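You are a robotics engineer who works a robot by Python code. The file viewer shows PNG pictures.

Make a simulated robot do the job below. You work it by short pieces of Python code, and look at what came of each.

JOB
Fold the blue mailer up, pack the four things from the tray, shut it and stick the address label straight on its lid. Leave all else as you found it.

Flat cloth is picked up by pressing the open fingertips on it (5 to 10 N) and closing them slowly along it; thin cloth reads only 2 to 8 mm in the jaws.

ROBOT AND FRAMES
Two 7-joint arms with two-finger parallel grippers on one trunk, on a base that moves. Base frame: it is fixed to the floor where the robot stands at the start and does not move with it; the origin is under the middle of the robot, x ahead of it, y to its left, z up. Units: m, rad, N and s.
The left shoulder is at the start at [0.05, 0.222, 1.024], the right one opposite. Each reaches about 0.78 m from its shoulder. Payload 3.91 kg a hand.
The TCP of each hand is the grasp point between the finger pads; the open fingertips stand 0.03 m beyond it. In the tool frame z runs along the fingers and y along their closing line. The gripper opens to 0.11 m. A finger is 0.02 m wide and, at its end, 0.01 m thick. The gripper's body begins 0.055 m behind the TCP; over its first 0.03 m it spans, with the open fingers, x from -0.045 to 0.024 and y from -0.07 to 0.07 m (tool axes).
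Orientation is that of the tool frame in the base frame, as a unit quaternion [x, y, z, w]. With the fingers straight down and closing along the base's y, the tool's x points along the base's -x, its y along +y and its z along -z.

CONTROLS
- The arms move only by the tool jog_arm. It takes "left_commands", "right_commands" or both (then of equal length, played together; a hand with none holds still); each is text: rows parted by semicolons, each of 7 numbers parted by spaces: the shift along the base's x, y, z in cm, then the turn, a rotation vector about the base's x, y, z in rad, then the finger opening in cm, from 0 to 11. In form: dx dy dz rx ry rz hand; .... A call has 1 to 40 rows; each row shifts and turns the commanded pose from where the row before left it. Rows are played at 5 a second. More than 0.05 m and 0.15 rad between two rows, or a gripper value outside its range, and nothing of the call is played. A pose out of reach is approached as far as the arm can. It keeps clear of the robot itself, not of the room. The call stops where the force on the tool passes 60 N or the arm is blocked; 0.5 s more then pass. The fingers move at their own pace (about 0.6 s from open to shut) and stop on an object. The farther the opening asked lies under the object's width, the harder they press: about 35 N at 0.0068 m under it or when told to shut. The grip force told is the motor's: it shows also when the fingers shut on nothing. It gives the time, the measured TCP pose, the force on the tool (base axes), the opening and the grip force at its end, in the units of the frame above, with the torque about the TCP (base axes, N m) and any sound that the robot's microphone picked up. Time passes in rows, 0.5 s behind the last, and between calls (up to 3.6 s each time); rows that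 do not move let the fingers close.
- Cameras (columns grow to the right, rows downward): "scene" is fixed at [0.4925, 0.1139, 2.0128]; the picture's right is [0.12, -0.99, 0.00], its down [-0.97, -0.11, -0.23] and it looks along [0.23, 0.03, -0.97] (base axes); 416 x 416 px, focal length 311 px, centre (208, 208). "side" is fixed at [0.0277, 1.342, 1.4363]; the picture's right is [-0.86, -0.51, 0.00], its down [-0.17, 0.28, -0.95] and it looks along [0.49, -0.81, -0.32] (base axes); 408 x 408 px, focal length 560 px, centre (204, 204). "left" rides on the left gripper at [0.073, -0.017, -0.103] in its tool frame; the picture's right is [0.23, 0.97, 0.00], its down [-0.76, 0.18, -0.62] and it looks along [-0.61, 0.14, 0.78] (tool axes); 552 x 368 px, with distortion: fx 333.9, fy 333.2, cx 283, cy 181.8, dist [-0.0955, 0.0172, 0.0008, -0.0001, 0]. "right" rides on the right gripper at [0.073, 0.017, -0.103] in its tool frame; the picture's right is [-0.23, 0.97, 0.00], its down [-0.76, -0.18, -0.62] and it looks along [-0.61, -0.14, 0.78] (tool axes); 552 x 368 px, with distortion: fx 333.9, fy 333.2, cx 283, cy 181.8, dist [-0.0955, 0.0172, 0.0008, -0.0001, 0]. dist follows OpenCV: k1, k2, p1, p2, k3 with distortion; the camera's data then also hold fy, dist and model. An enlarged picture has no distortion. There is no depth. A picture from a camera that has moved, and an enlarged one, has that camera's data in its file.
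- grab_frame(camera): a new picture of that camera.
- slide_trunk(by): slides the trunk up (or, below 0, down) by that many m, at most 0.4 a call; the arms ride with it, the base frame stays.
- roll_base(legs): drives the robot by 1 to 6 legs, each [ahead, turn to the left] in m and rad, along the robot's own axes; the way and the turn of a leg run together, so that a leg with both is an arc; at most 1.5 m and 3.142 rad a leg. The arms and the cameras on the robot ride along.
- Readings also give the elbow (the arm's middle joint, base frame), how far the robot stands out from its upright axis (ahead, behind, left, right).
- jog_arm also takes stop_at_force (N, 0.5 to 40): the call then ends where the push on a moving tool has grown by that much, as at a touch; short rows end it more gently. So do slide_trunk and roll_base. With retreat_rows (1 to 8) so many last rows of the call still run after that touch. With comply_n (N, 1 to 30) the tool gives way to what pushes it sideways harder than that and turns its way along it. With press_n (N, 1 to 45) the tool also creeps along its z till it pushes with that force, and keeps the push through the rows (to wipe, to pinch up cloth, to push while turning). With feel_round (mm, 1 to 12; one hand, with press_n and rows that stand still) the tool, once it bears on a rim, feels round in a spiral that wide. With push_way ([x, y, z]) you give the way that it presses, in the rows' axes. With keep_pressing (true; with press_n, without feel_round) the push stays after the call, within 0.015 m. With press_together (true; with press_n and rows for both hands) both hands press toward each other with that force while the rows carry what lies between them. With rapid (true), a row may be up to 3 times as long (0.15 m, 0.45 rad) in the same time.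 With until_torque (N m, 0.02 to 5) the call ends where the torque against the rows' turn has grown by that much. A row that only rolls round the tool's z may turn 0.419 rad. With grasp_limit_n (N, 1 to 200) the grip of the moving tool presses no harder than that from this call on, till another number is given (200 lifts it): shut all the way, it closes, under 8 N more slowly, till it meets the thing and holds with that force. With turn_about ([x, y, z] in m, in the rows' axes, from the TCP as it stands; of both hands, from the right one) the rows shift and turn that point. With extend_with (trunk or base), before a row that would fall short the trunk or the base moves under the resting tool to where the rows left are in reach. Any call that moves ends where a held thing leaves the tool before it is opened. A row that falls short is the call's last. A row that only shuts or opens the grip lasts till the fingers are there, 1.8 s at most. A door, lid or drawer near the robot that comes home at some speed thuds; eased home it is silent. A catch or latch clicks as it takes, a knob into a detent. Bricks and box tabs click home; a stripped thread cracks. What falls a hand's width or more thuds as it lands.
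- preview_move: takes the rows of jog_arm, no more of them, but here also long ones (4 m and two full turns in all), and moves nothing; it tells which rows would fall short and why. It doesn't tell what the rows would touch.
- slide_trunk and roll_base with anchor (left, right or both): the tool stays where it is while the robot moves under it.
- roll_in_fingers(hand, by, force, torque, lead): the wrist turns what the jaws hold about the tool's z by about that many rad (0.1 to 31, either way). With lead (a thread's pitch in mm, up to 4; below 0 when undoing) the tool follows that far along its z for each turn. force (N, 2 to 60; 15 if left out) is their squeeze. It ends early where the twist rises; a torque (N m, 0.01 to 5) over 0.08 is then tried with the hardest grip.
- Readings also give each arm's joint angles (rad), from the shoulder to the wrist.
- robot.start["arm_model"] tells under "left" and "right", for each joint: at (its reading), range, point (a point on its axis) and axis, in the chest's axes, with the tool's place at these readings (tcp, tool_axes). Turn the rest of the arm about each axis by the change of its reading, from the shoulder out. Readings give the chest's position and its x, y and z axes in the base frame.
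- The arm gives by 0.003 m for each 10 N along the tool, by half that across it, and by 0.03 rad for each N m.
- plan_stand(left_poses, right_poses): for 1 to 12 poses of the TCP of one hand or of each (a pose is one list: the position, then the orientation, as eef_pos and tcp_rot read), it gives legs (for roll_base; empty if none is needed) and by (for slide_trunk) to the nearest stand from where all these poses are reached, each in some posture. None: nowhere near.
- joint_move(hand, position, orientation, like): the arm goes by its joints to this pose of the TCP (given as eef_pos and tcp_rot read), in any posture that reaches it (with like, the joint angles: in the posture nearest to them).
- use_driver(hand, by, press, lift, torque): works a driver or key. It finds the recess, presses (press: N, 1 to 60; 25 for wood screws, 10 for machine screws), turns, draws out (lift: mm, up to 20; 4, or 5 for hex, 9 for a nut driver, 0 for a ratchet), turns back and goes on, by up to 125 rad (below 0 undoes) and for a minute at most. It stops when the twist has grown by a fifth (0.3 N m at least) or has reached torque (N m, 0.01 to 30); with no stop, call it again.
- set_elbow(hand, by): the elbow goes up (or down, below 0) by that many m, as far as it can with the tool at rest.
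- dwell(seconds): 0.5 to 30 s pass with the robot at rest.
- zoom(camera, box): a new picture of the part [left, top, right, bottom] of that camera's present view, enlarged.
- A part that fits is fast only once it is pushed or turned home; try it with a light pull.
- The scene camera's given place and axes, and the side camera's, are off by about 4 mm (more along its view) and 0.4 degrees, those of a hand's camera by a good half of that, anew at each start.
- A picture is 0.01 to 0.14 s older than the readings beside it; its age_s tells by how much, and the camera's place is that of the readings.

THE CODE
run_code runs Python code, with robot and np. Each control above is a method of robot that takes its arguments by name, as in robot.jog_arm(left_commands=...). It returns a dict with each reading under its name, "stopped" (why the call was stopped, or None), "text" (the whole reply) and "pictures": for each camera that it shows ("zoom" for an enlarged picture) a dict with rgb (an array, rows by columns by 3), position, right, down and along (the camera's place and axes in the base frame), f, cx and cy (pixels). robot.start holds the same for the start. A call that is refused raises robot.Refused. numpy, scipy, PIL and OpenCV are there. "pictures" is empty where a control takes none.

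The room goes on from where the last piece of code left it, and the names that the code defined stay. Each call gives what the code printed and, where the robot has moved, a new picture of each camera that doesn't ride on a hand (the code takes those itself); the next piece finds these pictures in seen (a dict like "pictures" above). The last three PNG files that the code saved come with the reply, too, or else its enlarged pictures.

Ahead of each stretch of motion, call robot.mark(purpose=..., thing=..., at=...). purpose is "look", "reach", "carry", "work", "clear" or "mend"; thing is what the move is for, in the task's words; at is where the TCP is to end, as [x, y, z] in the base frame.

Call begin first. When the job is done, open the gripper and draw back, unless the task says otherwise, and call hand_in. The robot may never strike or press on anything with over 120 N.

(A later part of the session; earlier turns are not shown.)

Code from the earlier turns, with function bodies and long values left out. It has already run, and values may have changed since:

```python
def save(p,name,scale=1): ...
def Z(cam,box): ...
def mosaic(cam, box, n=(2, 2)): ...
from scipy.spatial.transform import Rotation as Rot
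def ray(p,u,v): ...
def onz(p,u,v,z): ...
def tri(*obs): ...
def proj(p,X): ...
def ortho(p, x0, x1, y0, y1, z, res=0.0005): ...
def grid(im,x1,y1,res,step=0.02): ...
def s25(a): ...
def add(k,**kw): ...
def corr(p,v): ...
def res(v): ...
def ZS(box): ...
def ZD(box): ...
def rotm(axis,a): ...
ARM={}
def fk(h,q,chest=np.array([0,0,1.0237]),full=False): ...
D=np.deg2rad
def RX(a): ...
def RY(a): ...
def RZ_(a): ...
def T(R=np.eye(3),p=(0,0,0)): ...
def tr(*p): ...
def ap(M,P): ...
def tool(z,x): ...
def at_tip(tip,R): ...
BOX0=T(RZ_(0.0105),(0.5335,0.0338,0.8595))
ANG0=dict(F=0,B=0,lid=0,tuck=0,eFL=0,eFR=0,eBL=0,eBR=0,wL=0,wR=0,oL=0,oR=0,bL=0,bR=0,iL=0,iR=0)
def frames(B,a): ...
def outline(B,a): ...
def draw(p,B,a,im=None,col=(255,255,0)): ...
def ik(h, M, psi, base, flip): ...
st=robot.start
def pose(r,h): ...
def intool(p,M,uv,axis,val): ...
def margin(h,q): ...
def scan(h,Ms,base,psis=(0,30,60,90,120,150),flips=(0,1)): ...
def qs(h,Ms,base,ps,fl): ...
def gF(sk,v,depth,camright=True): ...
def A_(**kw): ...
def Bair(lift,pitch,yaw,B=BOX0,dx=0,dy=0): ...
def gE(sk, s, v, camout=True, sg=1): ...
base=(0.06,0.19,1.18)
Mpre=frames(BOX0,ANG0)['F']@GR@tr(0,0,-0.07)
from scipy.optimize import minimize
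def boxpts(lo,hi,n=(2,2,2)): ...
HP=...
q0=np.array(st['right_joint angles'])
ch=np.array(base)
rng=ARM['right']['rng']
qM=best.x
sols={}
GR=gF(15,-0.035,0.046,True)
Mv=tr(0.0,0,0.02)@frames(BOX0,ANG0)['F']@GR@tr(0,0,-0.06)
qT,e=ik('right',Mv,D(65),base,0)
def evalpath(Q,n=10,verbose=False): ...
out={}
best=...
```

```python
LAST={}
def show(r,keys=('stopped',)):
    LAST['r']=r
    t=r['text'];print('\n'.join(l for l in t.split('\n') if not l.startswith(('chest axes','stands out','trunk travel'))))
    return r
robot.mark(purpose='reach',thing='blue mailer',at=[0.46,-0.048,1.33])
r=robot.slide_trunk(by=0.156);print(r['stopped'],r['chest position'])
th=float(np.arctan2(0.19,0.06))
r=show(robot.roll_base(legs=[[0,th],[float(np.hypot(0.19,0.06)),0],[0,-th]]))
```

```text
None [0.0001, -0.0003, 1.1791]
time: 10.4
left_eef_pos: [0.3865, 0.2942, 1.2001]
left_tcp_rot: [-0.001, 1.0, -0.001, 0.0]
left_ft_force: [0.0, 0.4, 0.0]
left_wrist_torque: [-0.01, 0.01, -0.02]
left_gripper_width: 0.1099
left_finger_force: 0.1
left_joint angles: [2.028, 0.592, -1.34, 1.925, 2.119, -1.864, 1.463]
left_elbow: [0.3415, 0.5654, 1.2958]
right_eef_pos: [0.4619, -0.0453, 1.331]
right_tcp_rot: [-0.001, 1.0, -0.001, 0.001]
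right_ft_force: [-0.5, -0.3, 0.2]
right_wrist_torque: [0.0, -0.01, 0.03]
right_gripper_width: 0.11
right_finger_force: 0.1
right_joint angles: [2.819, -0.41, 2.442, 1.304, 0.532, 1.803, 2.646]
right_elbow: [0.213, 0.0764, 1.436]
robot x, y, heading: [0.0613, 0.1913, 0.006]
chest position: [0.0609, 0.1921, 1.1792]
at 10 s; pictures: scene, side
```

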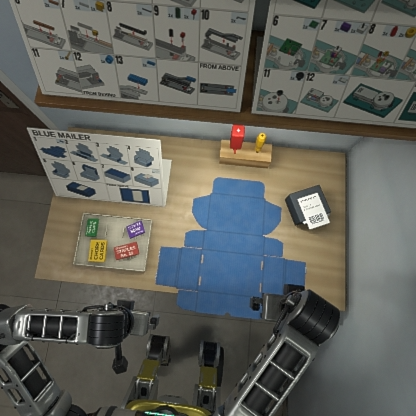

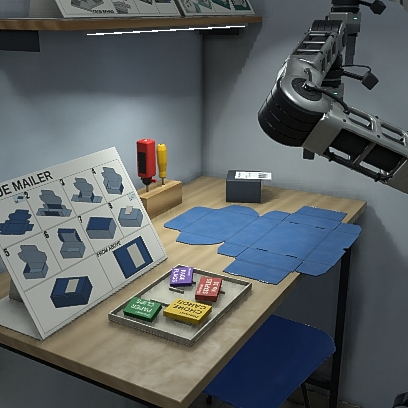

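```python
r=LAST['r'];base=tuple(r['chest position']);ch=np.array(base);q0=np.array(r['right_joint angles'])
qV=np.array([0.76,-0.22,1.52,2.26,-1.54,1.86,0.8])
def clear(Q,n=30):
    c=9;ym=9
    for a,b in zip(Q[:-1],Q[1:]):
        for t in np.linspace(0,1,n):
            p,R,pts,_=fk('right',a+(b-a)*t,ch,True);H=HP@R.T+p
            c=min(c,np.maximum(0.386-H[:,0],H[:,2]-0.862).min());ym=min(ym,H[:,1].min(),pts[5][1]-.06,pts[3][1]-.062)
    return round(c,3),round(ym,3)
Mg=frames(BOX0,ANG0)['F']@GR
for back,up in((0.06,0.02),(0.08,0.04),(0.09,0.06),(0.06,0.09),(0.04,0.11),(0.11,0.02)):
    M=tr(0,0,up)@Mg@tr(0,0,-back);q,e=ik('right',M,D(68),base,0)
    print(back,up,M[:3,3],q.round(2),round(margin('right',q).min(),2),clear([q0,qV,q]))
```

```text
0.06 0.02 [ 0.3457 -0.0265  0.8795] [-0.8   0.84 -0.37  2.17 -2.   -0.65  0.8 ] 0.34 (np.float64(-0.021), np.float64(-0.348))
0.08 0.04 [ 0.3264 -0.0318  0.8995] [-0.97  0.78 -0.21  2.26 -2.13 -0.59  0.89] 0.18 (np.float64(-0.006), np.float64(-0.349))
0.09 0.06 [ 0.3168 -0.0345  0.9195] [-1.08  0.72 -0.11  2.34 -2.21 -0.53  0.95] 0.07 (np.float64(0.008), np.float64(-0.349))
0.06 0.09 [ 0.3457 -0.0265  0.9495] [-0.98  0.86 -0.15  2.44 -1.8  -0.54  0.61] 0.08 (np.float64(0.022), np.float64(-0.343))
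0.04 0.11 [ 0.365  -0.0211  0.9695] [-0.88  0.93 -0.18  2.49 -1.54 -0.57  0.41] 0.02 (np.float64(0.042), np.float64(-0.34))
0.11 0.02 [ 0.2975 -0.0399  0.8795] [-1.07  0.64 -0.13  2.18 -2.49 -0.6   1.19] 0.08 (np.float64(-0.022), np.float64(-0.356))
at 10 s; pictures: none, as the robot has not moved
```

```python
from scipy.spatial.transform import Slerp
from scipy.interpolate import PchipInterpolator
GRIP={'left':11.0,'right':11.0}
def cur(h):return pose(LAST['r'],h)
def interp(A,B,t):
    rv=Rot.from_matrix(B[:3,:3]@A[:3,:3].T).as_rotvec()
    return T(Rot.from_rotvec(rv*t).as_matrix()@A[:3,:3],A[:3,3]+(B[:3,3]-A[:3,3])*t)
def dist(A,B):return np.linalg.norm(A[:3,3]-B[:3,3]),Rot.from_matrix(B[:3,:3]@A[:3,:3].T).magnitude()
def smooth(Ms,gs=None,dp=0.03,da=0.12,n=None):
    # flowing path through the poses; returns poses (and grips) after the first
    s=[0]
    for A,B in zip(Ms[:-1],Ms[1:]):
        d,a=dist(A,B);s.append(s[-1]+max(d/dp,a/da,1e-3))
    s=np.array(s);n=n or max(1,int(np.ceil(s[-1])));t=np.linspace(0,s[-1],n+1)[1:]
    P=PchipInterpolator(s,np.array([M[:3,3] for M in Ms]))(t);Rs=Slerp(s,Rot.from_matrix([M[:3,:3] for M in Ms]))(np.clip(t,0,s[-1])).as_matrix()
    out=[T(R,p) for R,p in zip(Rs,P)]
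    return out if gs is None else (out,list(np.interp(t,s,gs)))
def rows(h,Ms,gs=None,start=None):
    A=cur(h) if start is None else start
    if gs is None:gs=GRIP[h]
    if np.isscalar(gs):gs=[gs]*len(Ms)
    o=[]
    for B,g in zip(Ms,gs):
        d=(B[:3,3]-A[:3,3])*100;rv=Rot.from_matrix(B[:3,:3]@A[:3,:3].T).as_rotvec()
        o.append('%.3f %.3f %.3f %.4f %.4f %.4f %.2f'%(*d,*rv,g));A=B
    return '; '.join(o),gs[-1]
def brief(r):
    LAST['r']=r
    print('t',r['time'],'stopped',r['stopped'],'chest',r['chest position'])
    for h in('left','right'):
        print(' ',h,r[h+'_eef_pos'],'F',r[h+'_ft_force'],'M',r[h+'_wrist_torque'],'w',r[h+'_gripper_width'],'gf',r[h+'_finger_force'],'q',r[h+'_joint angles'],'el',r[h+'_elbow'])
    known=('time','left_eef','left_tcp','left_ft','left_wrist','left_grip','left_finger','left_joint','left_elbow','right_eef','right_tcp','right_ft','right_wrist','right_grip','right_finger','right_joint','right_elbow','robot x','chest','stands out','trunk travel')
    for l in r['text'].split('\n'):
        if l.strip() and not l.startswith(known):print('  >>',l)
    return r
def cmd(L=None,R=None,gL=None,gR=None):
    kw={};g={}
    if L is not None:kw['left_commands'],g['left']=rows('left',L,gL)
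    if R is not None:kw['right_commands'],g['right']=rows('right',R,gR)
    return kw,g
def pv(L=None,R=None,gL=None,gR=None):
    t=robot.preview_move(**cmd(L,R,gL,gR)[0])['text'];print('preview:',t);return 'fall short' not in t or 'no row' in t.lower()
def go(L=None,R=None,gL=None,gR=None,**o):
    kw,g=cmd(L,R,gL,gR);r=robot.jog_arm(**kw,**o);GRIP.update(g);brief(r)
    for h,Ms in(('left',L),('right',R)):
        if Ms is not None:
            e=cur(h)[:3,3]-Ms[-1][:3,3];print('   err',h,(e*1000).round(1),'mm',round(dist(cur(h),Ms[-1])[1],3),'rad')
    return r
def jm(h,M,q):
    return brief(robot.joint_move(hand=h,position=[float(x) for x in M[:3,3]],orientation=[float(x) for x in Rot.from_matrix(M[:3,:3]).as_quat()],like=[float(x) for x in q]))
def mark(purpose,thing,M):robot.mark(purpose=purpose,thing=thing,at=[round(float(x),4) for x in (M[:3,3] if np.ndim(M)==2 else M)])
M2=T(Mg[:3,:3],(0.44,-0.06,0.965));q2,e=ik('right',M2,D(68),base,0);print(q2,e,clear([q0,qV,q2]))
p,R=fk('right',qV,ch);M1=T(R,p)
assert clear([q0,qV,q2])[0]>0.02
mark('reach','blue mailer',M2)
jm('right',M1,qV);jm('right',M2,q2)
```

```text
[-0.6224  0.9775 -0.116   2.3164 -1.3091 -0.4311  0.4309] [ 0.0289 -0.2755  1.0309] (np.float64(0.033), np.float64(-0.343))
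Traceback (most recent call last):
  File "code19", line 57, in <module>
    jm('right',M1,qV);jm('right',M2,q2)
    ~~^^^^^^^^^^^^^^^
  File "code19", line 51, in jm
    return brief(robot.joint_move(hand=h,position=[float(x) for x in M[:3,3]],orientation=[float(x) for x in Rot.from_matrix(M[:3,:3]).as_quat()],like=[float(x) for x in q]))
                 ~~~~~~~~~~~~~~~~^^^^^^^^^^^^^^^^^^^^^^^^^^^^^^^^^^^^^^^^^^^^^^^^^^^^^^^^^^^^^^^^^^^^^^^^^^^^^^^^^^^^^^^^^^^^^^^^^^^^^^^^^^^^^^^^^^^^^^^^^^^^^^^^^^^^^^^^^^^^
Refused: it found no way there; nothing moved
at 10 s; pictures: scene, side
```

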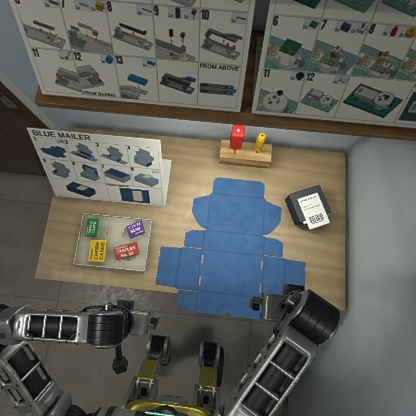

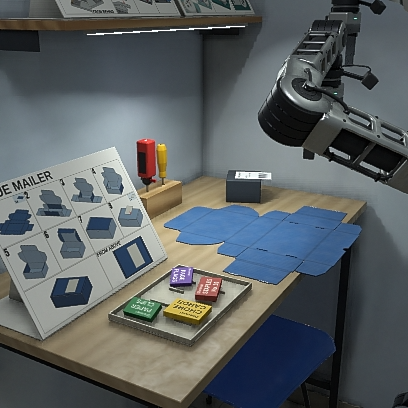

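```python
bnd=[(a+0.25,b-0.25) for a,b in rng];bnd[1]=(0.0,2.0);bnd[5]=(-1.6,1.6);bnd[3]=(0.3,2.15)
out={}
for nv in(1,2):
  best=None
  for s in range(4):
    rs=np.random.RandomState(s)
    x0=np.concatenate([q0+(q2-q0)*(i+1)/(nv+1)+rs.randn(7)*0.5*(s>0) for i in range(nv)])
    def c(x):
        Ln,rot,pen=evalpath([q0,*x.reshape(-1,7),q2],6);return Ln+0.15*rot+600*pen
    r_=minimize(c,x0,bounds=bnd*nv,method='L-BFGS-B',options=dict(maxiter=60))
    print(nv,round(r_.fun,3),r_.x.round(2),np.round(evalpath([q0,*r_.x.reshape(-1,7),q2]),4),clear([q0,*r_.x.reshape(-1,7),q2]))
    if best is None or r_.fun<best.fun:best=r_
  out[nv]=best.x.reshape(-1,7)
  evalpath([q0,*out[nv],q2],5,True)
```

```text
1 20.378 [-0.31  0.   -0.37  2.15 -2.48  1.6   1.88] [1.6173 7.0709 0.0523] (np.float64(-0.021), np.float64(-0.337))
1 1.829 [ 1.24  0.    0.4   0.74  0.66  1.6  -0.97] [0.8927 6.3722 0.0001] (np.float64(0.029), np.float64(-0.35))
1 1.984 [ 0.08  0.    0.8   1.85 -0.24  1.6   2.7 ] [0.939  6.8669 0.0001] (np.float64(0.033), np.float64(-0.352))
1 18.468 [-0.56  0.   -0.75  2.15 -2.2   1.6   2.24] [1.9058 7.6274 0.047 ] (np.float64(-0.016), np.float64(-0.337))
[ 0.4612 -0.0463  1.3312] z [ 0.  0. -1.] el [0.2135 0.0766 1.4381] wr [ 0.4612 -0.0463  1.5212] ymin -0.116 dev 0.000
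[ 0.4836 -0.1887  1.299 ] z [-0.12 -0.22 -0.97] el [0.3065 0.0421 1.3925] wr [ 0.5057 -0.1464  1.4829] ymin -0.255 dev 0.053
[ 0.4764 -0.2861  1.2953] z [-0.38 -0.55 -0.75] el [0.3746 0.0111 1.3123] wr [ 0.5488 -0.1824  1.4371] ymin -0.337 dev 0.110
[ 0.5029 -0.3078  1.3095] z [-0.58 -0.78 -0.22] el [ 0.4072 -0.0154  1.2099] wr [ 0.6139 -0.1593  1.3511] ymin -0.345 dev 0.106
[ 0.5845 -0.2562  1.266 ] z [-0.43 -0.78  0.45] el [ 0.3981 -0.0378  1.0992] wr [ 0.6662 -0.1075  1.1805] ymin -0.291 dev 0.000
[ 0.5845 -0.2562  1.266 ] z [-0.43 -0.78  0.45] el [ 0.3981 -0.0378  1.0992] wr [ 0.6662 -0.1075  1.1805] ymin -0.291 dev 0.000
[ 0.5932 -0.2442  1.2564] z [ 0.05 -0.2   0.98] el [ 0.3253 -0.1072  0.9868] wr [ 0.5831 -0.2068  1.0704] ymin -0.325 dev 0.014
[ 0.6174 -0.1711  1.1358] z [0.71 0.28 0.65] el [ 0.2089 -0.1723  0.936 ] wr [ 0.4826 -0.2235  1.0126] ymin -0.304 dev 0.089
[ 0.56   -0.1224  0.9972] z [0.95 0.29 0.11] el [ 0.0961 -0.2294  0.9578] wr [ 0.3797 -0.1784  0.9755] ymin -0.291 dev 0.095
[ 0.44   -0.0601  0.9649] z [ 0.96  0.27 -0.  ] el [ 0.029  -0.2755  1.0308] wr [ 0.257  -0.1112  0.9649] ymin -0.337 dev 0.000
2 1.86 [ 0.32  0.    0.58  1.66  0.05  1.6   2.75 -0.65  0.65  0.75  2.14 -0.67  0.96  0.96] [0.8102 6.8896 0.0001] (np.float64(0.033), np.float64(-0.353))
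2 1.706 [ 1.2   0.    1.02  0.33 -0.06  1.6   1.41 -0.03  0.01  0.56  2.   -1.38  0.9   0.72] [0.7928 6.0195 0.0001] (np.float64(0.033), np.float64(-0.352))
2 1.972 [ 1.97  0.    0.92  2.15  0.45  1.6   2.52 -0.65  0.65  0.83  2.15 -0.16  1.6   0.23] [1.067  5.839  0.0002] (np.float64(0.032), np.float64(-0.354))
2 1.723 [ 1.4   0.    1.12  0.31 -0.11  1.6   1.56  0.29  0.07  0.71  1.84 -1.47  1.08  1.01] [0.8114 6.0228 0.0001] (np.float64(0.033), np.float64(-0.35))
[ 0.4612 -0.0463  1.3312] z [ 0.  0. -1.] el [0.2135 0.0766 1.4381] wr [ 0.4612 -0.0463  1.5212] ymin -0.116 dev 0.000
[ 0.5038 -0.1723  1.2947] z [-0.2  -0.33 -0.92] el [0.3102 0.0433 1.3886] wr [ 0.5416 -0.109   1.4698] ymin -0.244 dev 0.065
[ 0.5273 -0.2628  1.27  ] z [-0.47 -0.67 -0.57] el [0.3795 0.0111 1.3021] wr [ 0.6162 -0.1351  1.3791] ymin -0.331 dev 0.115
[ 0.5742 -0.2906  1.2393] z [-0.52 -0.85  0.05] el [ 0.4086 -0.0192  1.1937] wr [ 0.6732 -0.1287  1.2302] ymin -0.350 dev 0.105
[ 0.6419 -0.2553  1.1364] z [-0.13 -0.77  0.63] el [ 0.3923 -0.0471  1.0817] wr [ 0.6666 -0.1096  1.017 ] ymin -0.309 dev 0.000
[ 0.6419 -0.2553  1.1364] z [-0.13 -0.77  0.63] el [ 0.3923 -0.0471  1.0817] wr [ 0.6666 -0.1096  1.017 ] ymin -0.309 dev 0.000
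[ 0.6113 -0.26    1.1238] z [ 0.08 -0.37  0.92] el [ 0.3505 -0.0467  1.0024] wr [ 0.5959 -0.189   0.9483] ymin -0.324 dev 0.026
[ 0.5886 -0.2217  1.1017] z [0.41 0.04 0.91] el [ 0.2869 -0.0461  0.939 ] wr [ 0.5104 -0.2287  0.9287] ymin -0.306 dev 0.018
[ 0.5594 -0.167   1.0677] z [0.69 0.31 0.65] el [ 0.2071 -0.0453  0.8973] wr [ 0.4282 -0.2253  0.9432] ymin -0.285 dev 0.011
[ 0.5116 -0.1121  1.0449] z [0.85 0.39 0.36] el [ 0.1183 -0.0443  0.8814] wr [ 0.3509 -0.1867  0.9763] ymin -0.253 dev 0.000
[ 0.5116 -0.1121  1.0449] z [0.85 0.39 0.36] el [ 0.1183 -0.0443  0.8814] wr [ 0.3509 -0.1867  0.9763] ymin -0.253 dev 0.000
[ 0.5118 -0.1118  1.0444] z [0.9  0.35 0.28] el [ 0.078  -0.1121  0.8943] wr [ 0.3417 -0.1779  0.9917] ymin -0.252 dev 0.001
[ 0.5025 -0.0952  1.0297] z [0.93 0.32 0.2 ] el [ 0.0459 -0.1753  0.9269] wr [ 0.3266 -0.1562  0.9916] ymin -0.237 dev 0.008
[ 0.4793 -0.0743  1.0011] z [0.95 0.3  0.11] el [ 0.0282 -0.2306  0.9745] wr [ 0.2992 -0.1312  0.9798] ymin -0.293 dev 0.012
[ 0.44   -0.0601  0.9649] z [ 0.96  0.27 -0.  ] el [ 0.029  -0.2755  1.0308] wr [ 0.257  -0.1112  0.9649] ymin -0.337 dev 0.000
at 10 s; pictures: none, as the robot has not moved
```

```python
def c(x):
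    Ln,rot,pen=evalpath([q0,x,q2],8);cl,ym=0,0
    ym=9
    for t in np.linspace(0,1,8):
        p,R,pts,_=fk('right',q0+(x-q0)*t,ch,True);ym=min(ym,(HP@R.T+p)[:,1].min())
    return Ln+0.15*rot+600*pen+600*max(0,-0.32-ym)**2+100*max(0,-0.19-fk('right',x,ch)[0][1])**2
bnd[1]=(-0.05,2.0);bnd[3]=(0.45,2.15)
r_=minimize(c,out[1][0],bounds=bnd,method='L-BFGS-B',options=dict(maxiter=60));qV=r_.x
print(qV.round(2),clear([q0,qV]),clear([qV,q2]));print(evalpath([q0,qV,q2],7,True))
```

```text
[ 1.49 -0.05  0.54  0.45  0.5   1.6  -0.52] (np.float64(0.344), np.float64(-0.324)) (np.float64(0.031), np.float64(-0.342))
[ 0.4612 -0.0463  1.3312] z [ 0.  0. -1.] el [0.2135 0.0766 1.4381] wr [ 0.4612 -0.0463  1.5212] ymin -0.116 dev 0.000
[ 0.4846 -0.1364  1.3315] z [-0.01 -0.17 -0.98] el [0.2677 0.0559 1.4178] wr [ 0.4866 -0.1032  1.5186] ymin -0.206 dev 0.043
[ 0.4921 -0.2122  1.3377] z [-0.11 -0.41 -0.91] el [0.316  0.0363 1.3853] wr [ 0.5128 -0.1343  1.5098] ymin -0.277 dev 0.089
[ 0.4983 -0.2614  1.3528] z [-0.27 -0.65 -0.72] el [0.3559 0.0183 1.3423] wr [ 0.5489 -0.1387  1.4888] ymin -0.316 dev 0.120
[ 0.5193 -0.2779  1.3686] z [-0.41 -0.82 -0.39] el [0.3856 0.002  1.2908] wr [ 0.5971 -0.1216  1.4435] ymin -0.323 dev 0.121
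[ 0.5631 -0.2629  1.3664] z [-0.45 -0.89  0.02] el [ 0.4037 -0.0125  1.233 ] wr [ 0.649  -0.0935  1.3619] ymin -0.309 dev 0.081
[ 0.6236 -0.2252  1.3249] z [-0.33 -0.83  0.45] el [ 0.409  -0.0255  1.1711] wr [ 0.6863 -0.0674  1.2397] ymin -0.277 dev 0.000
[ 0.6236 -0.2252  1.3249] z [-0.33 -0.83  0.45] el [ 0.409  -0.0255  1.1711] wr [ 0.6863 -0.0674  1.2397] ymin -0.277 dev 0.000
[ 0.6223 -0.2703  1.2976] z [-0.13 -0.49  0.86] el [ 0.3854 -0.0744  1.0713] wr [ 0.6477 -0.1779  1.1335] ymin -0.336 dev 0.052
[ 0.6361 -0.2566  1.245 ] z [ 0.31 -0.08  0.95] el [ 0.3242 -0.1219  0.992 ] wr [ 0.577  -0.2406  1.0652] ymin -0.339 dev 0.072
[ 0.642  -0.2202  1.152 ] z [0.73 0.17 0.66] el [ 0.2393 -0.1669  0.9474] wr [ 0.5036 -0.2526  1.0259] ymin -0.339 dev 0.108
[ 0.6103 -0.1796  1.0503] z [0.93 0.23 0.28] el [ 0.15   -0.2082  0.9432] wr [ 0.4334 -0.223   0.9963] ymin -0.308 dev 0.125
[ 0.5388 -0.1274  0.9806] z [0.97 0.22 0.05] el [ 0.0751 -0.2447  0.9752] wr [ 0.3537 -0.1692  0.9706] ymin -0.307 dev 0.090
[ 0.44   -0.0601  0.9649] z [ 0.96  0.27 -0.  ] el [ 0.029  -0.2755  1.0308] wr [ 0.257  -0.1112  0.9649] ymin -0.337 dev 0.000
(np.float64(0.9372939416063787), np.float64(6.282609500073303), np.float64(4.72910442979712e-05))
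at 10 s; pictures: none, as the robot has not moved
```

```python
p,R=fk('right',qV,ch);M1=T(R,p)
mark('reach','blue mailer',M2)
r=jm('right',M1,qV)
dq=np.abs(np.array(r['right_joint angles'])-qV).max();print('dq',dq)
if dq<0.35 and r['stopped'] is None and clear([np.array(r['right_joint angles']),q2])[1]>-0.36:
    jm('right',M2,q2)
```

```text
Traceback (most recent call last):
  File "code22", line 4, in <module>
    r=jm('right',M1,qV)
  File "code19", line 51, in jm
    return brief(robot.joint_move(hand=h,position=[float(x) for x in M[:3,3]],orientation=[float(x) for x in Rot.from_matrix(M[:3,:3]).as_quat()],like=[float(x) for x in q]))
                 ~~~~~~~~~~~~~~~~^^^^^^^^^^^^^^^^^^^^^^^^^^^^^^^^^^^^^^^^^^^^^^^^^^^^^^^^^^^^^^^^^^^^^^^^^^^^^^^^^^^^^^^^^^^^^^^^^^^^^^^^^^^^^^^^^^^^^^^^^^^^^^^^^^^^^^^^^^^^
Refused: it found no way there; nothing moved
at 10 s; pictures: scene, side
```

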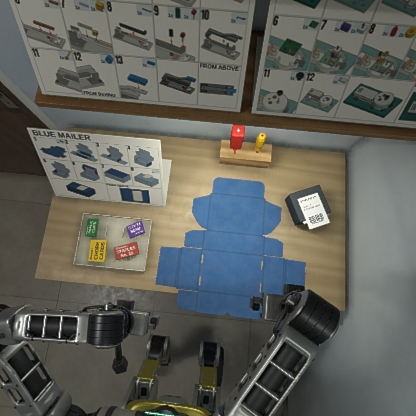

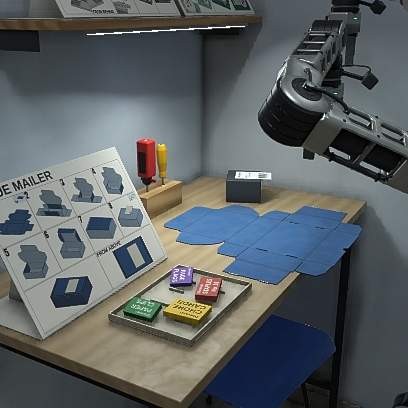

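```python
def jpath(h,Q,n):
    o=[]
    for a,b in zip(Q[:-1],Q[1:]):
        for t in np.linspace(0,1,n+1)[1:]:
            p,R=fk(h,a+(b-a)*t,ch);o.append(T(R,p))
    return o
P=jpath('right',[q0,qV,q2],12)
pv(R=P[:3]);pv(R=P[:12]);pv(R=P)
pv(R=[M2])
for tgt in [(0.6,-0.1,1.2),(0.6,-0.1,1.0),(0.5,-0.2,1.0),(0.45,-0.05,0.95)]:
    print(tgt);pv(R=[T(cur('right')[:3,:3],tgt)])
```

```text
preview: every row is in reach
preview: every row is in reach
preview: right hand would fall short: row 21 (row 21: the arm would meet the robot's body; short by 0.046 m and 0.14 rad; another posture of the arm reaches the last pose; with extend_with the robot looks for a place from which the rows are in reach)
preview: right hand would fall short: row 1 (row 1: the arm would meet the robot's body; short by 0.367 m and 2.251 rad; another posture of the arm reaches the last pose; with extend_with the robot looks for a place from which the rows are in reach)
(0.6, -0.1, 1.2)
preview: every row is in reach
(0.6, -0.1, 1.0)
preview: every row is in reach
(0.5, -0.2, 1.0)
preview: every row is in reach
(0.45, -0.05, 0.95)
preview: right hand would fall short: row 1 (row 1: the arm would meet the robot's body; short by 0.356 m and 0.0 rad; another posture of the arm reaches the last pose; with extend_with the robot looks for a place from which the rows are in reach)
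at 10 s; pictures: scene, side
```

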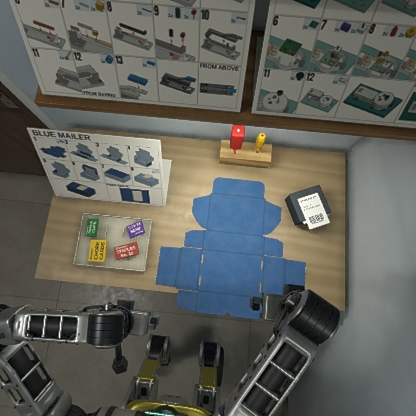

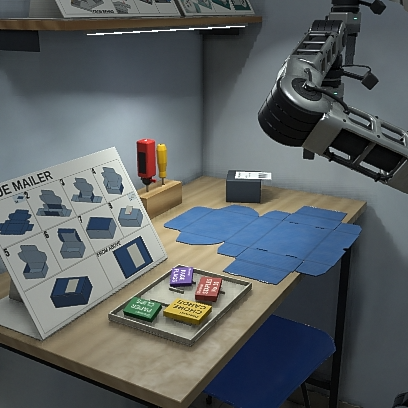

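```python
def pv(L=None,R=None,gL=None,gR=None):
    t=robot.preview_move(**cmd(L,R,gL,gR)[0])['text'];print('preview:',t);return 'every row is in reach' in t
Ms,gs=smooth([cur('right')]+P[:4],[11,9,7,5,4])
mark('reach','blue mailer',M2)
r=go(R=Ms,gR=gs)
print(q0+(qV-q0)*4/12)
```

```text
t 12.4 stopped None chest [0.0608, 0.192, 1.1792]
  left [0.3865, 0.294, 1.2002] F [0.2, 0.1, 0.2] M [0.0, 0.01, 0.02] w 0.1099 gf 0.2 q [2.028, 0.592, -1.34, 1.925, 2.119, -1.864, 1.463] el [0.3415, 0.5654, 1.2958]
  right [0.4932, -0.213, 1.3378] F [0.2, -0.8, 0.3] M [-0.03, 0.0, 0.0] w 0.0399 gf 0.0 q [2.562, -0.188, 2.244, 1.005, 0.157, 1.676, 1.801] el [0.2822, 0.0079, 1.4186]
  >> right joints allow a turn about the tool's z of: [1.396, -4.887]
   err right [ 1.1 -0.8  0.1] mm 0.012 rad
[ 2.3746 -0.29    1.8087  1.0193  0.5212  1.7353  1.5896]
at 12 s; pictures: scene, side
```

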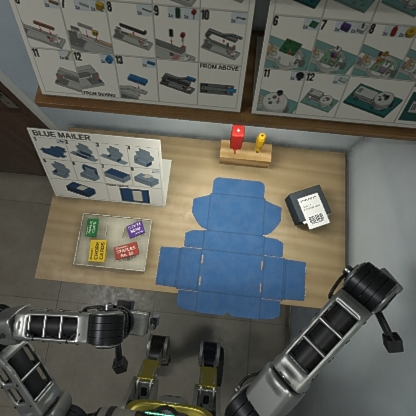

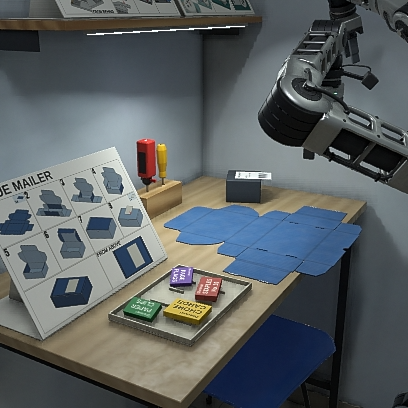

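```python
q0=np.array(LAST['r']['right_joint angles'])
print(clear([q0,qV]));evalpath([q0,qV],6,True)
if clear([q0,qV])[1]<-0.345:
    r_=minimize(c,qV,bounds=bnd,method='L-BFGS-B',options=dict(maxiter=60));qV=r_.x;print(qV.round(2),clear([q0,qV]),clear([qV,q2]));evalpath([q0,qV,q2],6,True)
else:
    p,R=fk('right',qV,ch);M1=T(R,p)
    r=jm('right',M1,qV)
    dq=np.abs(np.array(r['right_joint angles'])-qV).max();print('dq',dq)
    if dq<0.35 and r['stopped'] is None and clear([np.array(r['right_joint angles']),q2])[1]>-0.36:
        jm('right',M2,q2)
```

```text
(np.float64(0.344), np.float64(-0.357))
[ 0.492  -0.2136  1.3373] z [-0.12 -0.41 -0.91] el [0.283  0.0101 1.4194] wr [ 0.515  -0.1364  1.5093] ymin -0.279 dev 0.000
[ 0.4887 -0.2741  1.341 ] z [-0.25 -0.56 -0.79] el [ 0.3272 -0.0013  1.3825] wr [ 0.5367 -0.1678  1.4909] ymin -0.333 dev 0.061
[ 0.4927 -0.3051  1.3572] z [-0.39 -0.72 -0.58] el [ 0.3628 -0.0106  1.3377] wr [ 0.5665 -0.169   1.4672] ymin -0.356 dev 0.093
[ 0.5169 -0.3041  1.3725] z [-0.48 -0.83 -0.27] el [ 0.3889 -0.0176  1.2866] wr [ 0.6077 -0.1456  1.4247] ymin -0.350 dev 0.096
[ 0.5638 -0.2745  1.3677] z [-0.47 -0.88  0.09] el [ 0.4046 -0.0224  1.2306] wr [ 0.6531 -0.1076  1.3504] ymin -0.322 dev 0.066
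[ 0.6236 -0.2252  1.3249] z [-0.33 -0.83  0.45] el [ 0.409  -0.0255  1.1711] wr [ 0.6863 -0.0674  1.2397] ymin -0.277 dev 0.000
[ 1.81 -0.05  0.16  0.45  1.62  1.6  -0.87] (np.float64(0.429), np.float64(-0.326)) (np.float64(0.028), np.float64(-0.352))
[ 0.492  -0.2136  1.3373] z [-0.12 -0.41 -0.91] el [0.283  0.0101 1.4194] wr [ 0.515  -0.1364  1.5093] ymin -0.279 dev 0.000
[ 0.4933 -0.2644  1.3637] z [-0.05 -0.48 -0.87] el [ 0.3125 -0.0017  1.3971] wr [ 0.5034 -0.1729  1.5299] ymin -0.318 dev 0.057
[ 0.5044 -0.288   1.4024] z [-0.   -0.64 -0.77] el [ 0.3381 -0.0103  1.3714] wr [ 0.5046 -0.1663  1.5483] ymin -0.323 dev 0.094
[ 0.5351 -0.2799  1.4352] z [ 0.03 -0.81 -0.59] el [ 0.3605 -0.0155  1.3419] wr [ 0.5296 -0.1268  1.5477] ymin -0.325 dev 0.103
[ 0.5871 -0.2471  1.4393] z [ 0.06 -0.92 -0.39] el [ 0.3796 -0.0178  1.308 ] wr [ 0.5761 -0.0721  1.5125] ymin -0.299 dev 0.072
[ 0.6488 -0.2071  1.3981] z [ 0.1  -0.98 -0.2 ] el [ 0.395  -0.0183  1.2692] wr [ 0.6306 -0.0218  1.436 ] ymin -0.249 dev 0.000
[ 0.6488 -0.2071  1.3981] z [ 0.1  -0.98 -0.2 ] el [ 0.395  -0.0183  1.2692] wr [ 0.6306 -0.0218  1.436 ] ymin -0.249 dev 0.000
[ 0.6285 -0.289   1.3714] z [-0.1  -0.83  0.55] el [ 0.4006 -0.0781  1.1269] wr [ 0.6471 -0.1309  1.2676] ymin -0.350 dev 0.088
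[ 0.6374 -0.2315  1.3061] z [ 0.26 -0.21  0.94] el [ 0.331 -0.136  1.008] wr [ 0.5881 -0.1916  1.127 ] ymin -0.300 dev 0.057
[ 0.6401 -0.1525  1.1428] z [0.78 0.25 0.58] el [ 0.2161 -0.1896  0.9502] wr [ 0.4928 -0.199   1.0322] ymin -0.274 dev 0.104
[ 0.5632 -0.1132  0.9938] z [0.96 0.27 0.09] el [ 0.1018 -0.2367  0.9643] wr [ 0.3811 -0.1647  0.9766] ymin -0.299 dev 0.102
[ 0.44   -0.0601  0.9649] z [ 0.96  0.27 -0.  ] el [ 0.029  -0.2755  1.0308] wr [ 0.257  -0.1112  0.9649] ymin -0.337 dev 0.000
at 12 s; pictures: none, as the robot has not moved
```

```python
print(LAST['r']['stands out'],base[1]-LAST['r']['stands out'][3])
HP=np.vstack([boxpts((-.01,-.032,.03),(.01,.032,.03)),boxpts((-.045,-.07,-.12),(.024,.07,-.055)),boxpts((.06,-.04,-.125),(.095,.04,-.085))])
p,R=fk('right',q0,ch);print((HP@R.T+p)[:,1].min())
qV=np.array([1.55,-0.05,0.45,0.45,0.75,1.6,-0.55]);print(clear([q0,qV]),clear([qV,q2]),evalpath([q0,qV,q2],8))
assert clear([q0,qV])[1]>-0.35 and clear([qV,q2])[1]>-0.35
p,R=fk('right',qV,ch);M1=T(R,p)
r=jm('right',M1,qV)
dq=np.abs(np.array(r['right_joint angles'])-qV).max();print('dq',dq)
if dq<0.35 and r['stopped'] is None and clear([np.array(r['right_joint angles']),q2])[1]>-0.355:
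    jm('right',M2,q2)
```

```text
[0.505, 0.293, 0.435, 0.445] -0.2529
-0.25985251506902546
(np.float64(0.371), np.float64(-0.343)) (np.float64(0.03), np.float64(-0.337)) (np.float64(0.8413595595444683), np.float64(5.590044152590821), np.float64(3.0618542957178835e-05))
Traceback (most recent call last):
  File "code26", line 8, in <module>
    r=jm('right',M1,qV)
  File "code19", line 51, in jm
    return brief(robot.joint_move(hand=h,position=[float(x) for x in M[:3,3]],orientation=[float(x) for x in Rot.from_matrix(M[:3,:3]).as_quat()],like=[float(x) for x in q]))
                 ~~~~~~~~~~~~~~~~^^^^^^^^^^^^^^^^^^^^^^^^^^^^^^^^^^^^^^^^^^^^^^^^^^^^^^^^^^^^^^^^^^^^^^^^^^^^^^^^^^^^^^^^^^^^^^^^^^^^^^^^^^^^^^^^^^^^^^^^^^^^^^^^^^^^^^^^^^^^
Refused: it found no way there; nothing moved
at 12 s; pictures: scene, side
```

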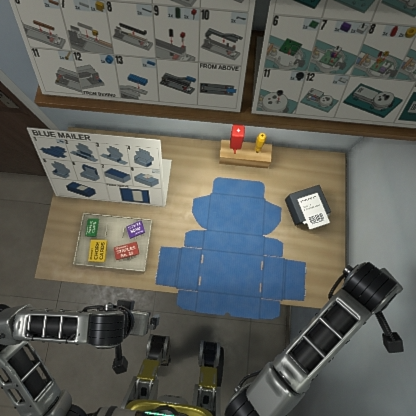

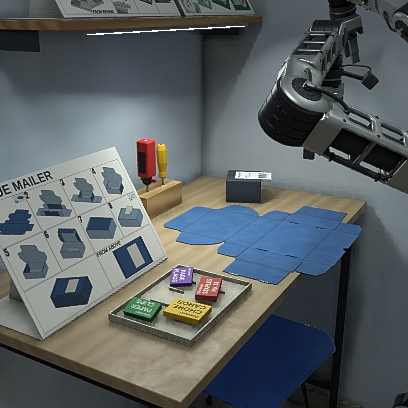

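```python
def evalp(Q,n=7,verbose=False,ylim=-0.285):
    Ln=0;pen=0;rot=0
    for a,b in zip(Q[:-1],Q[1:]):
        pa=fk('right',a,ch)[0];pb=fk('right',b,ch)[0];prev=None
        for t in np.linspace(0,1,n):
            p,R,pts,_=fk('right',a+(b-a)*t,ch,True);H=HP@R.T+p
            ymin=min(H[:,1].min(),pts[5][1]-0.06,pts[3][1]-0.062)
            pen+=max(0,ylim-ymin)**2
            pen+=(np.maximum(0,np.minimum(H[:,0]-0.36,0.93-H[:,2]))**2).sum()
            pen+=(np.maximum(0,np.minimum(H[:,0]-0.68,1.04-H[:,2]))**2).sum()
            pen+=(np.maximum(0,np.minimum(H[:,0]-0.75,H[:,2]-1.30))**2).sum()
            pen+=max(0,min(pts[3][0]-0.32,0.98-pts[3][2]))**2
            d=pb-pa;s=np.clip((p-pa)@d/(d@d),0,1);dev=np.linalg.norm(p-pa-s*d);pen+=max(0,dev-0.10)**2
            if prev is not None:Ln+=np.linalg.norm(p-prev[0]);rot+=np.arccos(np.clip((np.trace(R@prev[1].T)-1)/2,-1,1))
            prev=(p,R)
            if verbose:print(p,'z',R[:,2].round(2),'x',R[:,0].round(2),'el',pts[3],'wr',pts[5],'ymin %.3f dev %.3f'%(ymin,dev))
    return Ln,rot,pen
cands={}
for cr,fl in((True,0),(False,1),(False,0)):
    Rg=(frames(BOX0,ANG0)['F']@gF(15,-0.035,0.046,cr))[:3,:3]
    Me=T(Rg,(0.5,-0.03,1.0))
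    for ps in(30,50):
        qe,e=ik('right',Me,D(ps),base,fl)
        best=None
        for s in range(3):
            rs=np.random.RandomState(s);x0=(q0+qe)/2+rs.randn(7)*0.4*(s>0);x0[3]=0.7;x0[5]=0.3
            def c(x):
                Ln,rot,pen=evalp([q0,x,qe]);return Ln+0.15*rot+600*pen
            r_=minimize(c,x0,bounds=bnd,method='L-BFGS-B',options=dict(maxiter=40))
            if best is None or r_.fun<best.fun:best=r_
        cands[(cr,fl,ps)]=(best.x,qe,Me)
        print(cr,fl,ps,'qe',qe.round(2),'via',best.x.round(2),round(best.fun,2),np.round(evalp([q0,best.x,qe]),4))
```

```text
True 0 30 qe [-0.3   0.48 -0.02  2.29  0.27 -0.35 -1.37] via [ 1.52 -0.05 -0.04  0.45  2.4   1.6   1.18] 2.46 [0.9068 6.5815 0.0009]
True 0 50 qe [-0.25  0.79 -0.2   2.29 -0.47 -0.39 -0.45] via [ 1.64 -0.05 -0.09  0.45  2.31  1.6   1.14] 3.01 [0.9584 6.5169 0.0018]
False 1 30 qe [-0.3   0.48 -0.02  2.29 -2.88  0.35 -1.37] via [ 1.95 -0.05  0.11  0.45  2.13  1.6   0.66] 3.14 [1.1029 8.5249 0.0013]
False 1 50 qe [-0.25  0.79 -0.2   2.29  2.68  0.39 -0.45] via [ 1.31 -0.05  0.03  0.87  2.3   1.6   1.09] 7.06 [0.8524 4.0802 0.0093]
False 0 30 qe [-0.3   0.48 -0.02  2.29  0.27 -0.35  1.77] via [ 1.68 -0.05 -0.    0.45  2.31  1.6   2.75] 2.52 [0.8932 5.114  0.0014]
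False 0 50 qe [-0.25  0.79 -0.2   2.29 -0.47 -0.39  2.69] via [ 1.47 -0.05 -0.17  0.45  2.35  1.6   0.41] 2.68 [0.9618 5.171  0.0016]
at 12 s; pictures: none, as the robot has not moved
```

```python
qV,qe,Me=cands[(True,0,30)];qV=qV.copy();qV[3]=0.6;qV[0]=1.42;qV[1]=-0.08
print(evalp([q0,qV,qe],7,True))
p,R=fk('right',qV,ch);M1=T(R,p)
pv(R=[M1])
ok=evalp([q0,qV],12,ylim=-0.32)[2]<1e-3
print(ok)
if ok:
    try:r=jm('right',M1,qV)
    except robot.Refused as e:print('refused',e)
```

```text
[ 0.492  -0.2136  1.3373] z [-0.12 -0.41 -0.91] x [-0.77 -0.54  0.35] el [0.283  0.0101 1.4194] wr [ 0.515  -0.1364  1.5093] ymin -0.260 dev 0.000
[ 0.5113 -0.2497  1.3271] z [-0.04 -0.39 -0.92] x [-0.83 -0.5   0.26] el [0.3214 0.0013 1.3881] wr [ 0.5199 -0.175   1.5016] ymin -0.295 dev 0.041
[ 0.542  -0.2695  1.3315] z [ 0.06 -0.48 -0.88] x [-0.82 -0.52  0.23] el [ 0.3533 -0.0048  1.3511] wr [ 0.5312 -0.1784  1.4979] ymin -0.312 dev 0.072
[ 0.5881 -0.2636  1.3353] z [ 0.16 -0.6  -0.79] x [-0.75 -0.59  0.3 ] el [ 0.3786 -0.008   1.3088] wr [ 0.5581 -0.1502  1.4847] ymin -0.305 dev 0.093
[ 0.6475 -0.2285  1.3158] z [ 0.25 -0.68 -0.69] x [-0.57 -0.68  0.46] el [ 0.3967 -0.0087  1.2616] wr [ 0.5991 -0.0994  1.4466] ymin -0.264 dev 0.099
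[ 0.7063 -0.1709  1.2521] z [ 0.33 -0.7  -0.63] x [-0.27 -0.71  0.65] el [ 0.4067 -0.0076  1.2099] wr [ 0.6432 -0.0382  1.3727] ymin -0.200 dev 0.074
[ 0.7406 -0.1069  1.1374] z [ 0.35 -0.67 -0.65] x [ 0.13 -0.66  0.74] el [ 0.4071 -0.0054  1.1545] wr [0.6739 0.0203 1.2617] ymin -0.145 dev 0.000
[ 0.7406 -0.1069  1.1374] z [ 0.35 -0.67 -0.65] x [ 0.13 -0.66  0.74] el [ 0.4071 -0.0054  1.1545] wr [0.6739 0.0203 1.2617] ymin -0.145 dev 0.000
[ 0.7437 -0.1911  1.1334] z [ 0.45 -0.86 -0.23] x [ 0.32 -0.08  0.94] el [ 0.389  -0.033   1.0715] wr [ 0.6576 -0.0276  1.1774] ymin -0.234 dev 0.084
[ 0.7141 -0.2212  1.1489] z [ 0.52 -0.82  0.24] x [0.56 0.54 0.63] el [ 0.3462 -0.0605  0.9984] wr [ 0.6152 -0.0656  1.1032] ymin -0.257 dev 0.118
[ 0.6735 -0.1896  1.1541] z [ 0.63 -0.52  0.57] x [ 0.71  0.69 -0.15] el [ 0.2834 -0.0878  0.9429] wr [ 0.5531 -0.09    1.0461] ymin -0.228 dev 0.105
[ 0.6287 -0.1223  1.1239] z [ 0.79 -0.12  0.6 ] x [ 0.61  0.16 -0.77] el [ 0.208  -0.1146  0.9101] wr [ 0.4786 -0.0995  1.0097] ymin -0.192 dev 0.061
[ 0.5723 -0.0598  1.0618] z [0.92 0.19 0.35] x [ 0.39 -0.61 -0.69] el [ 0.1282 -0.1406  0.9027] wr [ 0.3982 -0.0953  0.9944] ymin -0.203 dev 0.018
[ 0.5    -0.0299  0.9999] z [ 0.96  0.27 -0.  ] x [ 0.27 -0.96  0.  ] el [ 0.0528 -0.1658  0.92  ] wr [ 0.317  -0.081   0.9999] ymin -0.228 dev 0.000
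(np.float64(0.9088536761992057), np.float64(6.595803010688762), np.float64(0.001552338297415159))
preview: every row is in reach
True
t 16.6 stopped None chest [0.0615, 0.1911, 1.1772]
  left [0.3867, 0.294, 1.1999] F [0.4, -0.5, 0.1] M [0.0, -0.01, 0.0] w 0.1099 gf 0.0 q [2.03, 0.59, -1.337, 1.92, 2.121, -1.869, 1.463] el [0.342, 0.5637, 1.2954]
  right [0.7406, -0.1078, 1.1383] F [1.1, -1.0, 0.3] M [-0.01, -0.03, -0.04] w 0.0399 gf 0.1 q [1.424, -0.105, 0.044, 0.6, 2.311, 1.587, 1.162] el [0.4044, 0.0002, 1.1549]
at 17 s; pictures: scene, side
```

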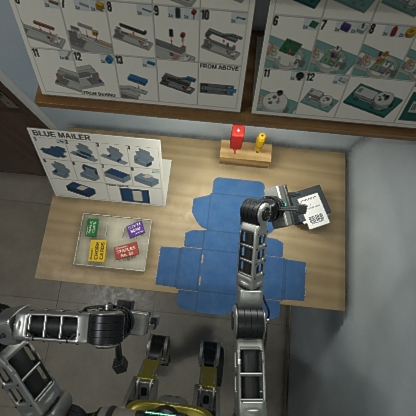

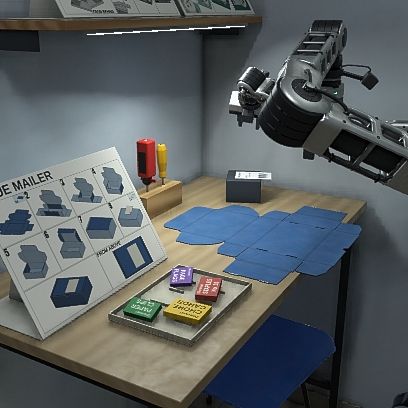

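```python
r=LAST['r'];base=tuple(r['chest position']);ch=np.array(base);q0=np.array(r['right_joint angles'])
opts=[]
for p_,ps in(((0.345,-0.027,0.89),60),((0.36,-0.03,0.91),58),((0.40,-0.03,0.94),56),((0.44,-0.03,0.965),55),((0.47,-0.03,0.99),48)):
    M=T(Mg[:3,:3],p_);q,e=ik('right',M,D(ps),base,0);print(p_,q.round(2),e,clear([q0,q]),np.round(evalp([q0,q],14),4));opts.append((M,q))
evalp([q0,opts[1][1]],9,True);evalp([q0,opts[3][1]],9,True)
```

```text
(0.345, -0.027, 0.89) [-0.88  0.72 -0.23  2.22 -2.13 -0.52  0.88] [-0.0507 -0.225   1.0188] (np.float64(-0.087), np.float64(-0.287)) [0.7907 5.499  0.528 ]
(0.36, -0.03, 0.91) [-0.88  0.72 -0.17  2.29 -2.02 -0.44  0.81] [-0.0494 -0.2247  1.0173] (np.float64(-0.075), np.float64(-0.287)) [0.7523 5.421  0.3566]
(0.4, -0.03, 0.94) [-0.73  0.77 -0.16  2.34 -1.57 -0.37  0.45] [-0.0188 -0.2354  1.0033] (np.float64(-0.042), np.float64(-0.297)) [0.6862 5.2523 0.1244]
(0.44, -0.03, 0.965) [-0.55  0.81 -0.18  2.35 -1.1  -0.37  0.07] [ 0.02   -0.2443  0.9897] (np.float64(0.005), np.float64(-0.306)) [0.644  5.1408 0.0419]
(0.47, -0.03, 0.99) [-0.41  0.74 -0.13  2.36 -0.56 -0.34 -0.43] [ 0.0404 -0.2295  0.9661] (np.float64(0.046), np.float64(-0.291)) [0.5926 5.0421 0.0129]
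[ 0.7404 -0.1084  1.1374] z [ 0.35 -0.67 -0.66] x [ 0.13 -0.66  0.74] el [ 0.4073 -0.0007  1.1538] wr [0.6743 0.0189 1.2619] ymin -0.146 dev 0.000
[ 0.719  -0.2149  1.1371] z [ 0.28 -0.95 -0.11] x [ 0.06 -0.09  0.99] el [ 0.3899 -0.0308  1.0702] wr [ 0.6651 -0.0338  1.1575] ymin -0.254 dev 0.109
[ 0.6857 -0.2315  1.1549] z [ 0.31 -0.82  0.48] x [0.22 0.55 0.8 ] el [ 0.347  -0.0609  0.9967] wr [ 0.6276 -0.0757  1.0631] ymin -0.266 dev 0.135
[ 0.6647 -0.1737  1.1343] z [ 0.51 -0.36  0.78] x [0.38 0.91 0.18] el [ 0.2838 -0.0907  0.9411] wr [ 0.5687 -0.1046  0.9856] ymin -0.209 dev 0.084
[ 0.6402 -0.0997  1.0504] z [0.76 0.11 0.64] x [ 0.36  0.75 -0.55] el [ 0.2077 -0.1198  0.9092] wr [ 0.4958 -0.1202  0.9286] ymin -0.192 dev 0.027
[ 0.5885 -0.06    0.939 ] z [0.91 0.33 0.24] x [ 0.19  0.18 -0.96] el [ 0.1279 -0.1481  0.9033] wr [ 0.4153 -0.1231  0.8928] ymin -0.210 dev 0.093
[ 0.513  -0.0584  0.8626] z [ 0.95  0.3  -0.08] x [ 0.07 -0.47 -0.88] el [ 0.0535 -0.1752  0.9226] wr [ 0.3324 -0.1155  0.8779] ymin -0.237 dev 0.119
[ 0.4346 -0.0593  0.8552] z [ 0.96  0.22 -0.15] x [ 0.12 -0.88 -0.47] el [-0.0076 -0.2008  0.9627] wr [ 0.2513 -0.1003  0.8837] ymin -0.263 dev 0.088
[ 0.36   -0.0301  0.9099] z [ 0.96  0.27 -0.  ] x [ 0.27 -0.96 -0.  ] el [-0.0494 -0.2246  1.0172] wr [ 0.177  -0.0812  0.9099] ymin -0.287 dev 0.000
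[ 0.7404 -0.1084  1.1374] z [ 0.35 -0.67 -0.66] x [ 0.13 -0.66  0.74] el [ 0.4073 -0.0007  1.1538] wr [0.6743 0.0189 1.2619] ymin -0.146 dev 0.000
[ 0.7247 -0.2159  1.1461] z [ 0.32 -0.93 -0.19] x [ 0.11 -0.17  0.98] el [ 0.394  -0.0341  1.0817] wr [ 0.6645 -0.0394  1.1825] ymin -0.256 dev 0.109
[ 0.6896 -0.2545  1.1756] z [ 0.3  -0.89  0.34] x [0.27 0.42 0.87] el [ 0.3604 -0.0675  1.017 ] wr [ 0.6329 -0.0852  1.1108] ymin -0.291 dev 0.159
[ 0.6615 -0.2227  1.1891] z [ 0.4  -0.56  0.72] x [0.48 0.8  0.35] el [ 0.31   -0.1005  0.9657] wr [ 0.5851 -0.1159  1.0518] ymin -0.254 dev 0.147
[ 0.6416 -0.1536  1.1569] z [ 0.6  -0.12  0.79] x [ 0.58  0.74 -0.33] el [ 0.2482 -0.1325  0.9323] wr [ 0.5272 -0.1312  1.0069] ymin -0.227 dev 0.090
[ 0.6136 -0.0893  1.0838] z [0.79 0.23 0.57] x [ 0.51  0.26 -0.82] el [ 0.1818 -0.1633  0.9193] wr [ 0.4632 -0.1321  0.9759] ymin -0.225 dev 0.020
[ 0.5667 -0.0533  1.005 ] z [0.9  0.36 0.25] x [ 0.38 -0.36 -0.85] el [ 0.1176 -0.1924  0.9264] wr [ 0.3956 -0.1215  0.958 ] ymin -0.254 dev 0.029
[ 0.5054 -0.0402  0.9592] z [0.94 0.33 0.03] x [ 0.3  -0.81 -0.5 ] el [ 0.062  -0.2195  0.9514] wr [ 0.3261 -0.103   0.9538] ymin -0.282 dev 0.037
[ 0.44   -0.03    0.9649] z [ 0.96  0.27 -0.  ] x [ 0.27 -0.96 -0.  ] el [ 0.0201 -0.2442  0.9896] wr [ 0.257  -0.0811  0.9649] ymin -0.306 dev 0.000
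at 17 s; pictures: none, as the robot has not moved
```

```python
M2=T(Mg[:3,:3],(0.485,-0.05,1.01));q2,e=ik('right',M2,D(58),base,0);print(q2.round(2),e,clear([q0,q2]));evalp([q0,q2],7,True)
assert clear([q0,q2])[0]>0.06 and clear([q0,q2])[1]>-0.325
mark('reach','blue mailer',M2)
try:
    r=jm('right',M2,q2)
    Mpre=Mg@tr(0,0,-0.065)
    PA=smooth([cur('right'),T(Mg[:3,:3],(0.40,-0.05,0.935)),T(Mg[:3,:3],(0.345,-0.032,0.885)),Mpre])
    PB=smooth([Mpre,Mg])
    PC=smooth([Mg,frames(Bair(0.07,20,12),ANG0)['F']@GR,Mg])
    PD=[frames(BOX0,A_(F=f))['F']@GR for f in range(6,126,6)]
    pv(R=PA+PB+PC);pv(R=PA+PB+PD)
except robot.Refused as e:print('refused',e)
```

```text
[-0.36  0.91 -0.12  2.35 -0.58 -0.39 -0.23] [ 0.0649 -0.2655  0.9988] (np.float64(0.069), np.float64(-0.327))
[ 0.7404 -0.1084  1.1374] z [ 0.35 -0.67 -0.66] x [ 0.13 -0.66  0.74] el [ 0.4073 -0.0007  1.1538] wr [0.6743 0.0189 1.2619] ymin -0.146 dev 0.000
[ 0.717  -0.2465  1.1603] z [ 0.32 -0.94 -0.07] x [ 0.16 -0.02  0.99] el [ 0.3882 -0.0507  1.0676] wr [ 0.6559 -0.0672  1.1743] ymin -0.286 dev 0.142
[ 0.6693 -0.2733  1.2066] z [ 0.34 -0.77  0.55] x [0.44 0.64 0.63] el [ 0.3383 -0.1001  0.9963] wr [ 0.6052 -0.1275  1.103 ] ymin -0.304 dev 0.192
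[ 0.6398 -0.2051  1.2062] z [ 0.54 -0.25  0.8 ] x [ 0.65  0.73 -0.21] el [ 0.2673 -0.1476  0.9511] wr [ 0.5369 -0.157   1.0539] ymin -0.269 dev 0.151
[ 0.6122 -0.1197  1.1343] z [0.79 0.2  0.58] x [ 0.57  0.1  -0.81] el [ 0.1887 -0.1918  0.9381] wr [ 0.4621 -0.1571  1.0242] ymin -0.254 dev 0.064
[ 0.5592 -0.0714  1.0458] z [0.92 0.33 0.19] x [ 0.38 -0.66 -0.65] el [ 0.117  -0.2315  0.9563] wr [ 0.3839 -0.1349  1.0092] ymin -0.293 dev 0.004
[ 0.4851 -0.05    1.0099] z [ 0.96  0.27 -0.  ] x [ 0.27 -0.96  0.  ] el [ 0.0649 -0.2655  0.9987] wr [ 0.3021 -0.1011  1.0099] ymin -0.327 dev 0.000
Traceback (most recent call last):
  File "code30", line 3, in <module>
    assert clear([q0,q2])[0]>0.06 and clear([q0,q2])[1]>-0.325
           ^^^^^^^^^^^^^^^^^^^^^^^^^^^^^^^^^^^^^^^^^^^^^^^^^^^
AssertionError
at 17 s; pictures: none, as the robot has not moved
```

```python
M2=T(Mg[:3,:3],(0.485,-0.03,1.005));q2,e=ik('right',M2,D(48),base,0);print(q2.round(2),e,clear([q0,q2]));evalp([q0,q2],7,True)
assert clear([q0,q2])[0]>0.055 and clear([q0,q2])[1]>-0.325
mark('reach','blue mailer',M2)
try:
    r=jm('right',M2,q2)
    Mpre=Mg@tr(0,0,-0.065)
    PA=smooth([cur('right'),T(Mg[:3,:3],(0.40,-0.035,0.935)),T(Mg[:3,:3],(0.345,-0.03,0.885)),Mpre])
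    PB=smooth([Mpre,Mg])
    PC=smooth([Mg,frames(Bair(0.07,20,12),ANG0)['F']@GR,Mg])
    PD=[frames(BOX0,A_(F=f))['F']@GR for f in range(6,126,6)]
    pv(R=PA+PB+PC);pv(R=PA+PB+PD)
except robot.Refused as e:print('refused',e)
```

```text
[-0.33  0.76 -0.14  2.35 -0.4  -0.38 -0.55] [ 0.06   -0.2333  0.9641] (np.float64(0.067), np.float64(-0.295))
[ 0.7404 -0.1084  1.1374] z [ 0.35 -0.67 -0.66] x [ 0.13 -0.66  0.74] el [ 0.4073 -0.0007  1.1538] wr [0.6743 0.0189 1.2619] ymin -0.146 dev 0.000
[ 0.7246 -0.2295  1.1576] z [ 0.36 -0.93 -0.1 ] x [ 0.2  -0.03  0.98] el [ 0.3892 -0.0428  1.0691] wr [ 0.6566 -0.0532  1.1775] ymin -0.270 dev 0.124
[ 0.6823 -0.2524  1.1982] z [ 0.38 -0.79  0.48] x [0.47 0.62 0.63] el [ 0.3429 -0.0846  0.9968] wr [ 0.6095 -0.1031  1.1061] ymin -0.283 dev 0.167
[ 0.649  -0.1878  1.1998] z [ 0.55 -0.32  0.77] x [ 0.67  0.71 -0.19] el [ 0.2758 -0.1253  0.9468] wr [ 0.544  -0.1272  1.0535] ymin -0.246 dev 0.133
[ 0.6155 -0.1008  1.137 ] z [0.77 0.14 0.62] x [ 0.61  0.12 -0.79] el [ 0.1984 -0.1642  0.9248] wr [ 0.4686 -0.127   1.0194] ymin -0.226 dev 0.061
[ 0.5602 -0.0465  1.0509] z [0.91 0.33 0.25] x [ 0.41 -0.64 -0.65] el [ 0.1228 -0.2004  0.9319] wr [ 0.3872 -0.1087  1.0026] ymin -0.262 dev 0.010
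[ 0.485  -0.03    1.0049] z [ 0.96  0.27 -0.  ] x [ 0.27 -0.96  0.  ] el [ 0.0601 -0.2332  0.964 ] wr [ 0.3021 -0.0811  1.0049] ymin -0.295 dev 0.000
refused it found no way there; nothing moved
at 17 s; pictures: scene, side
```

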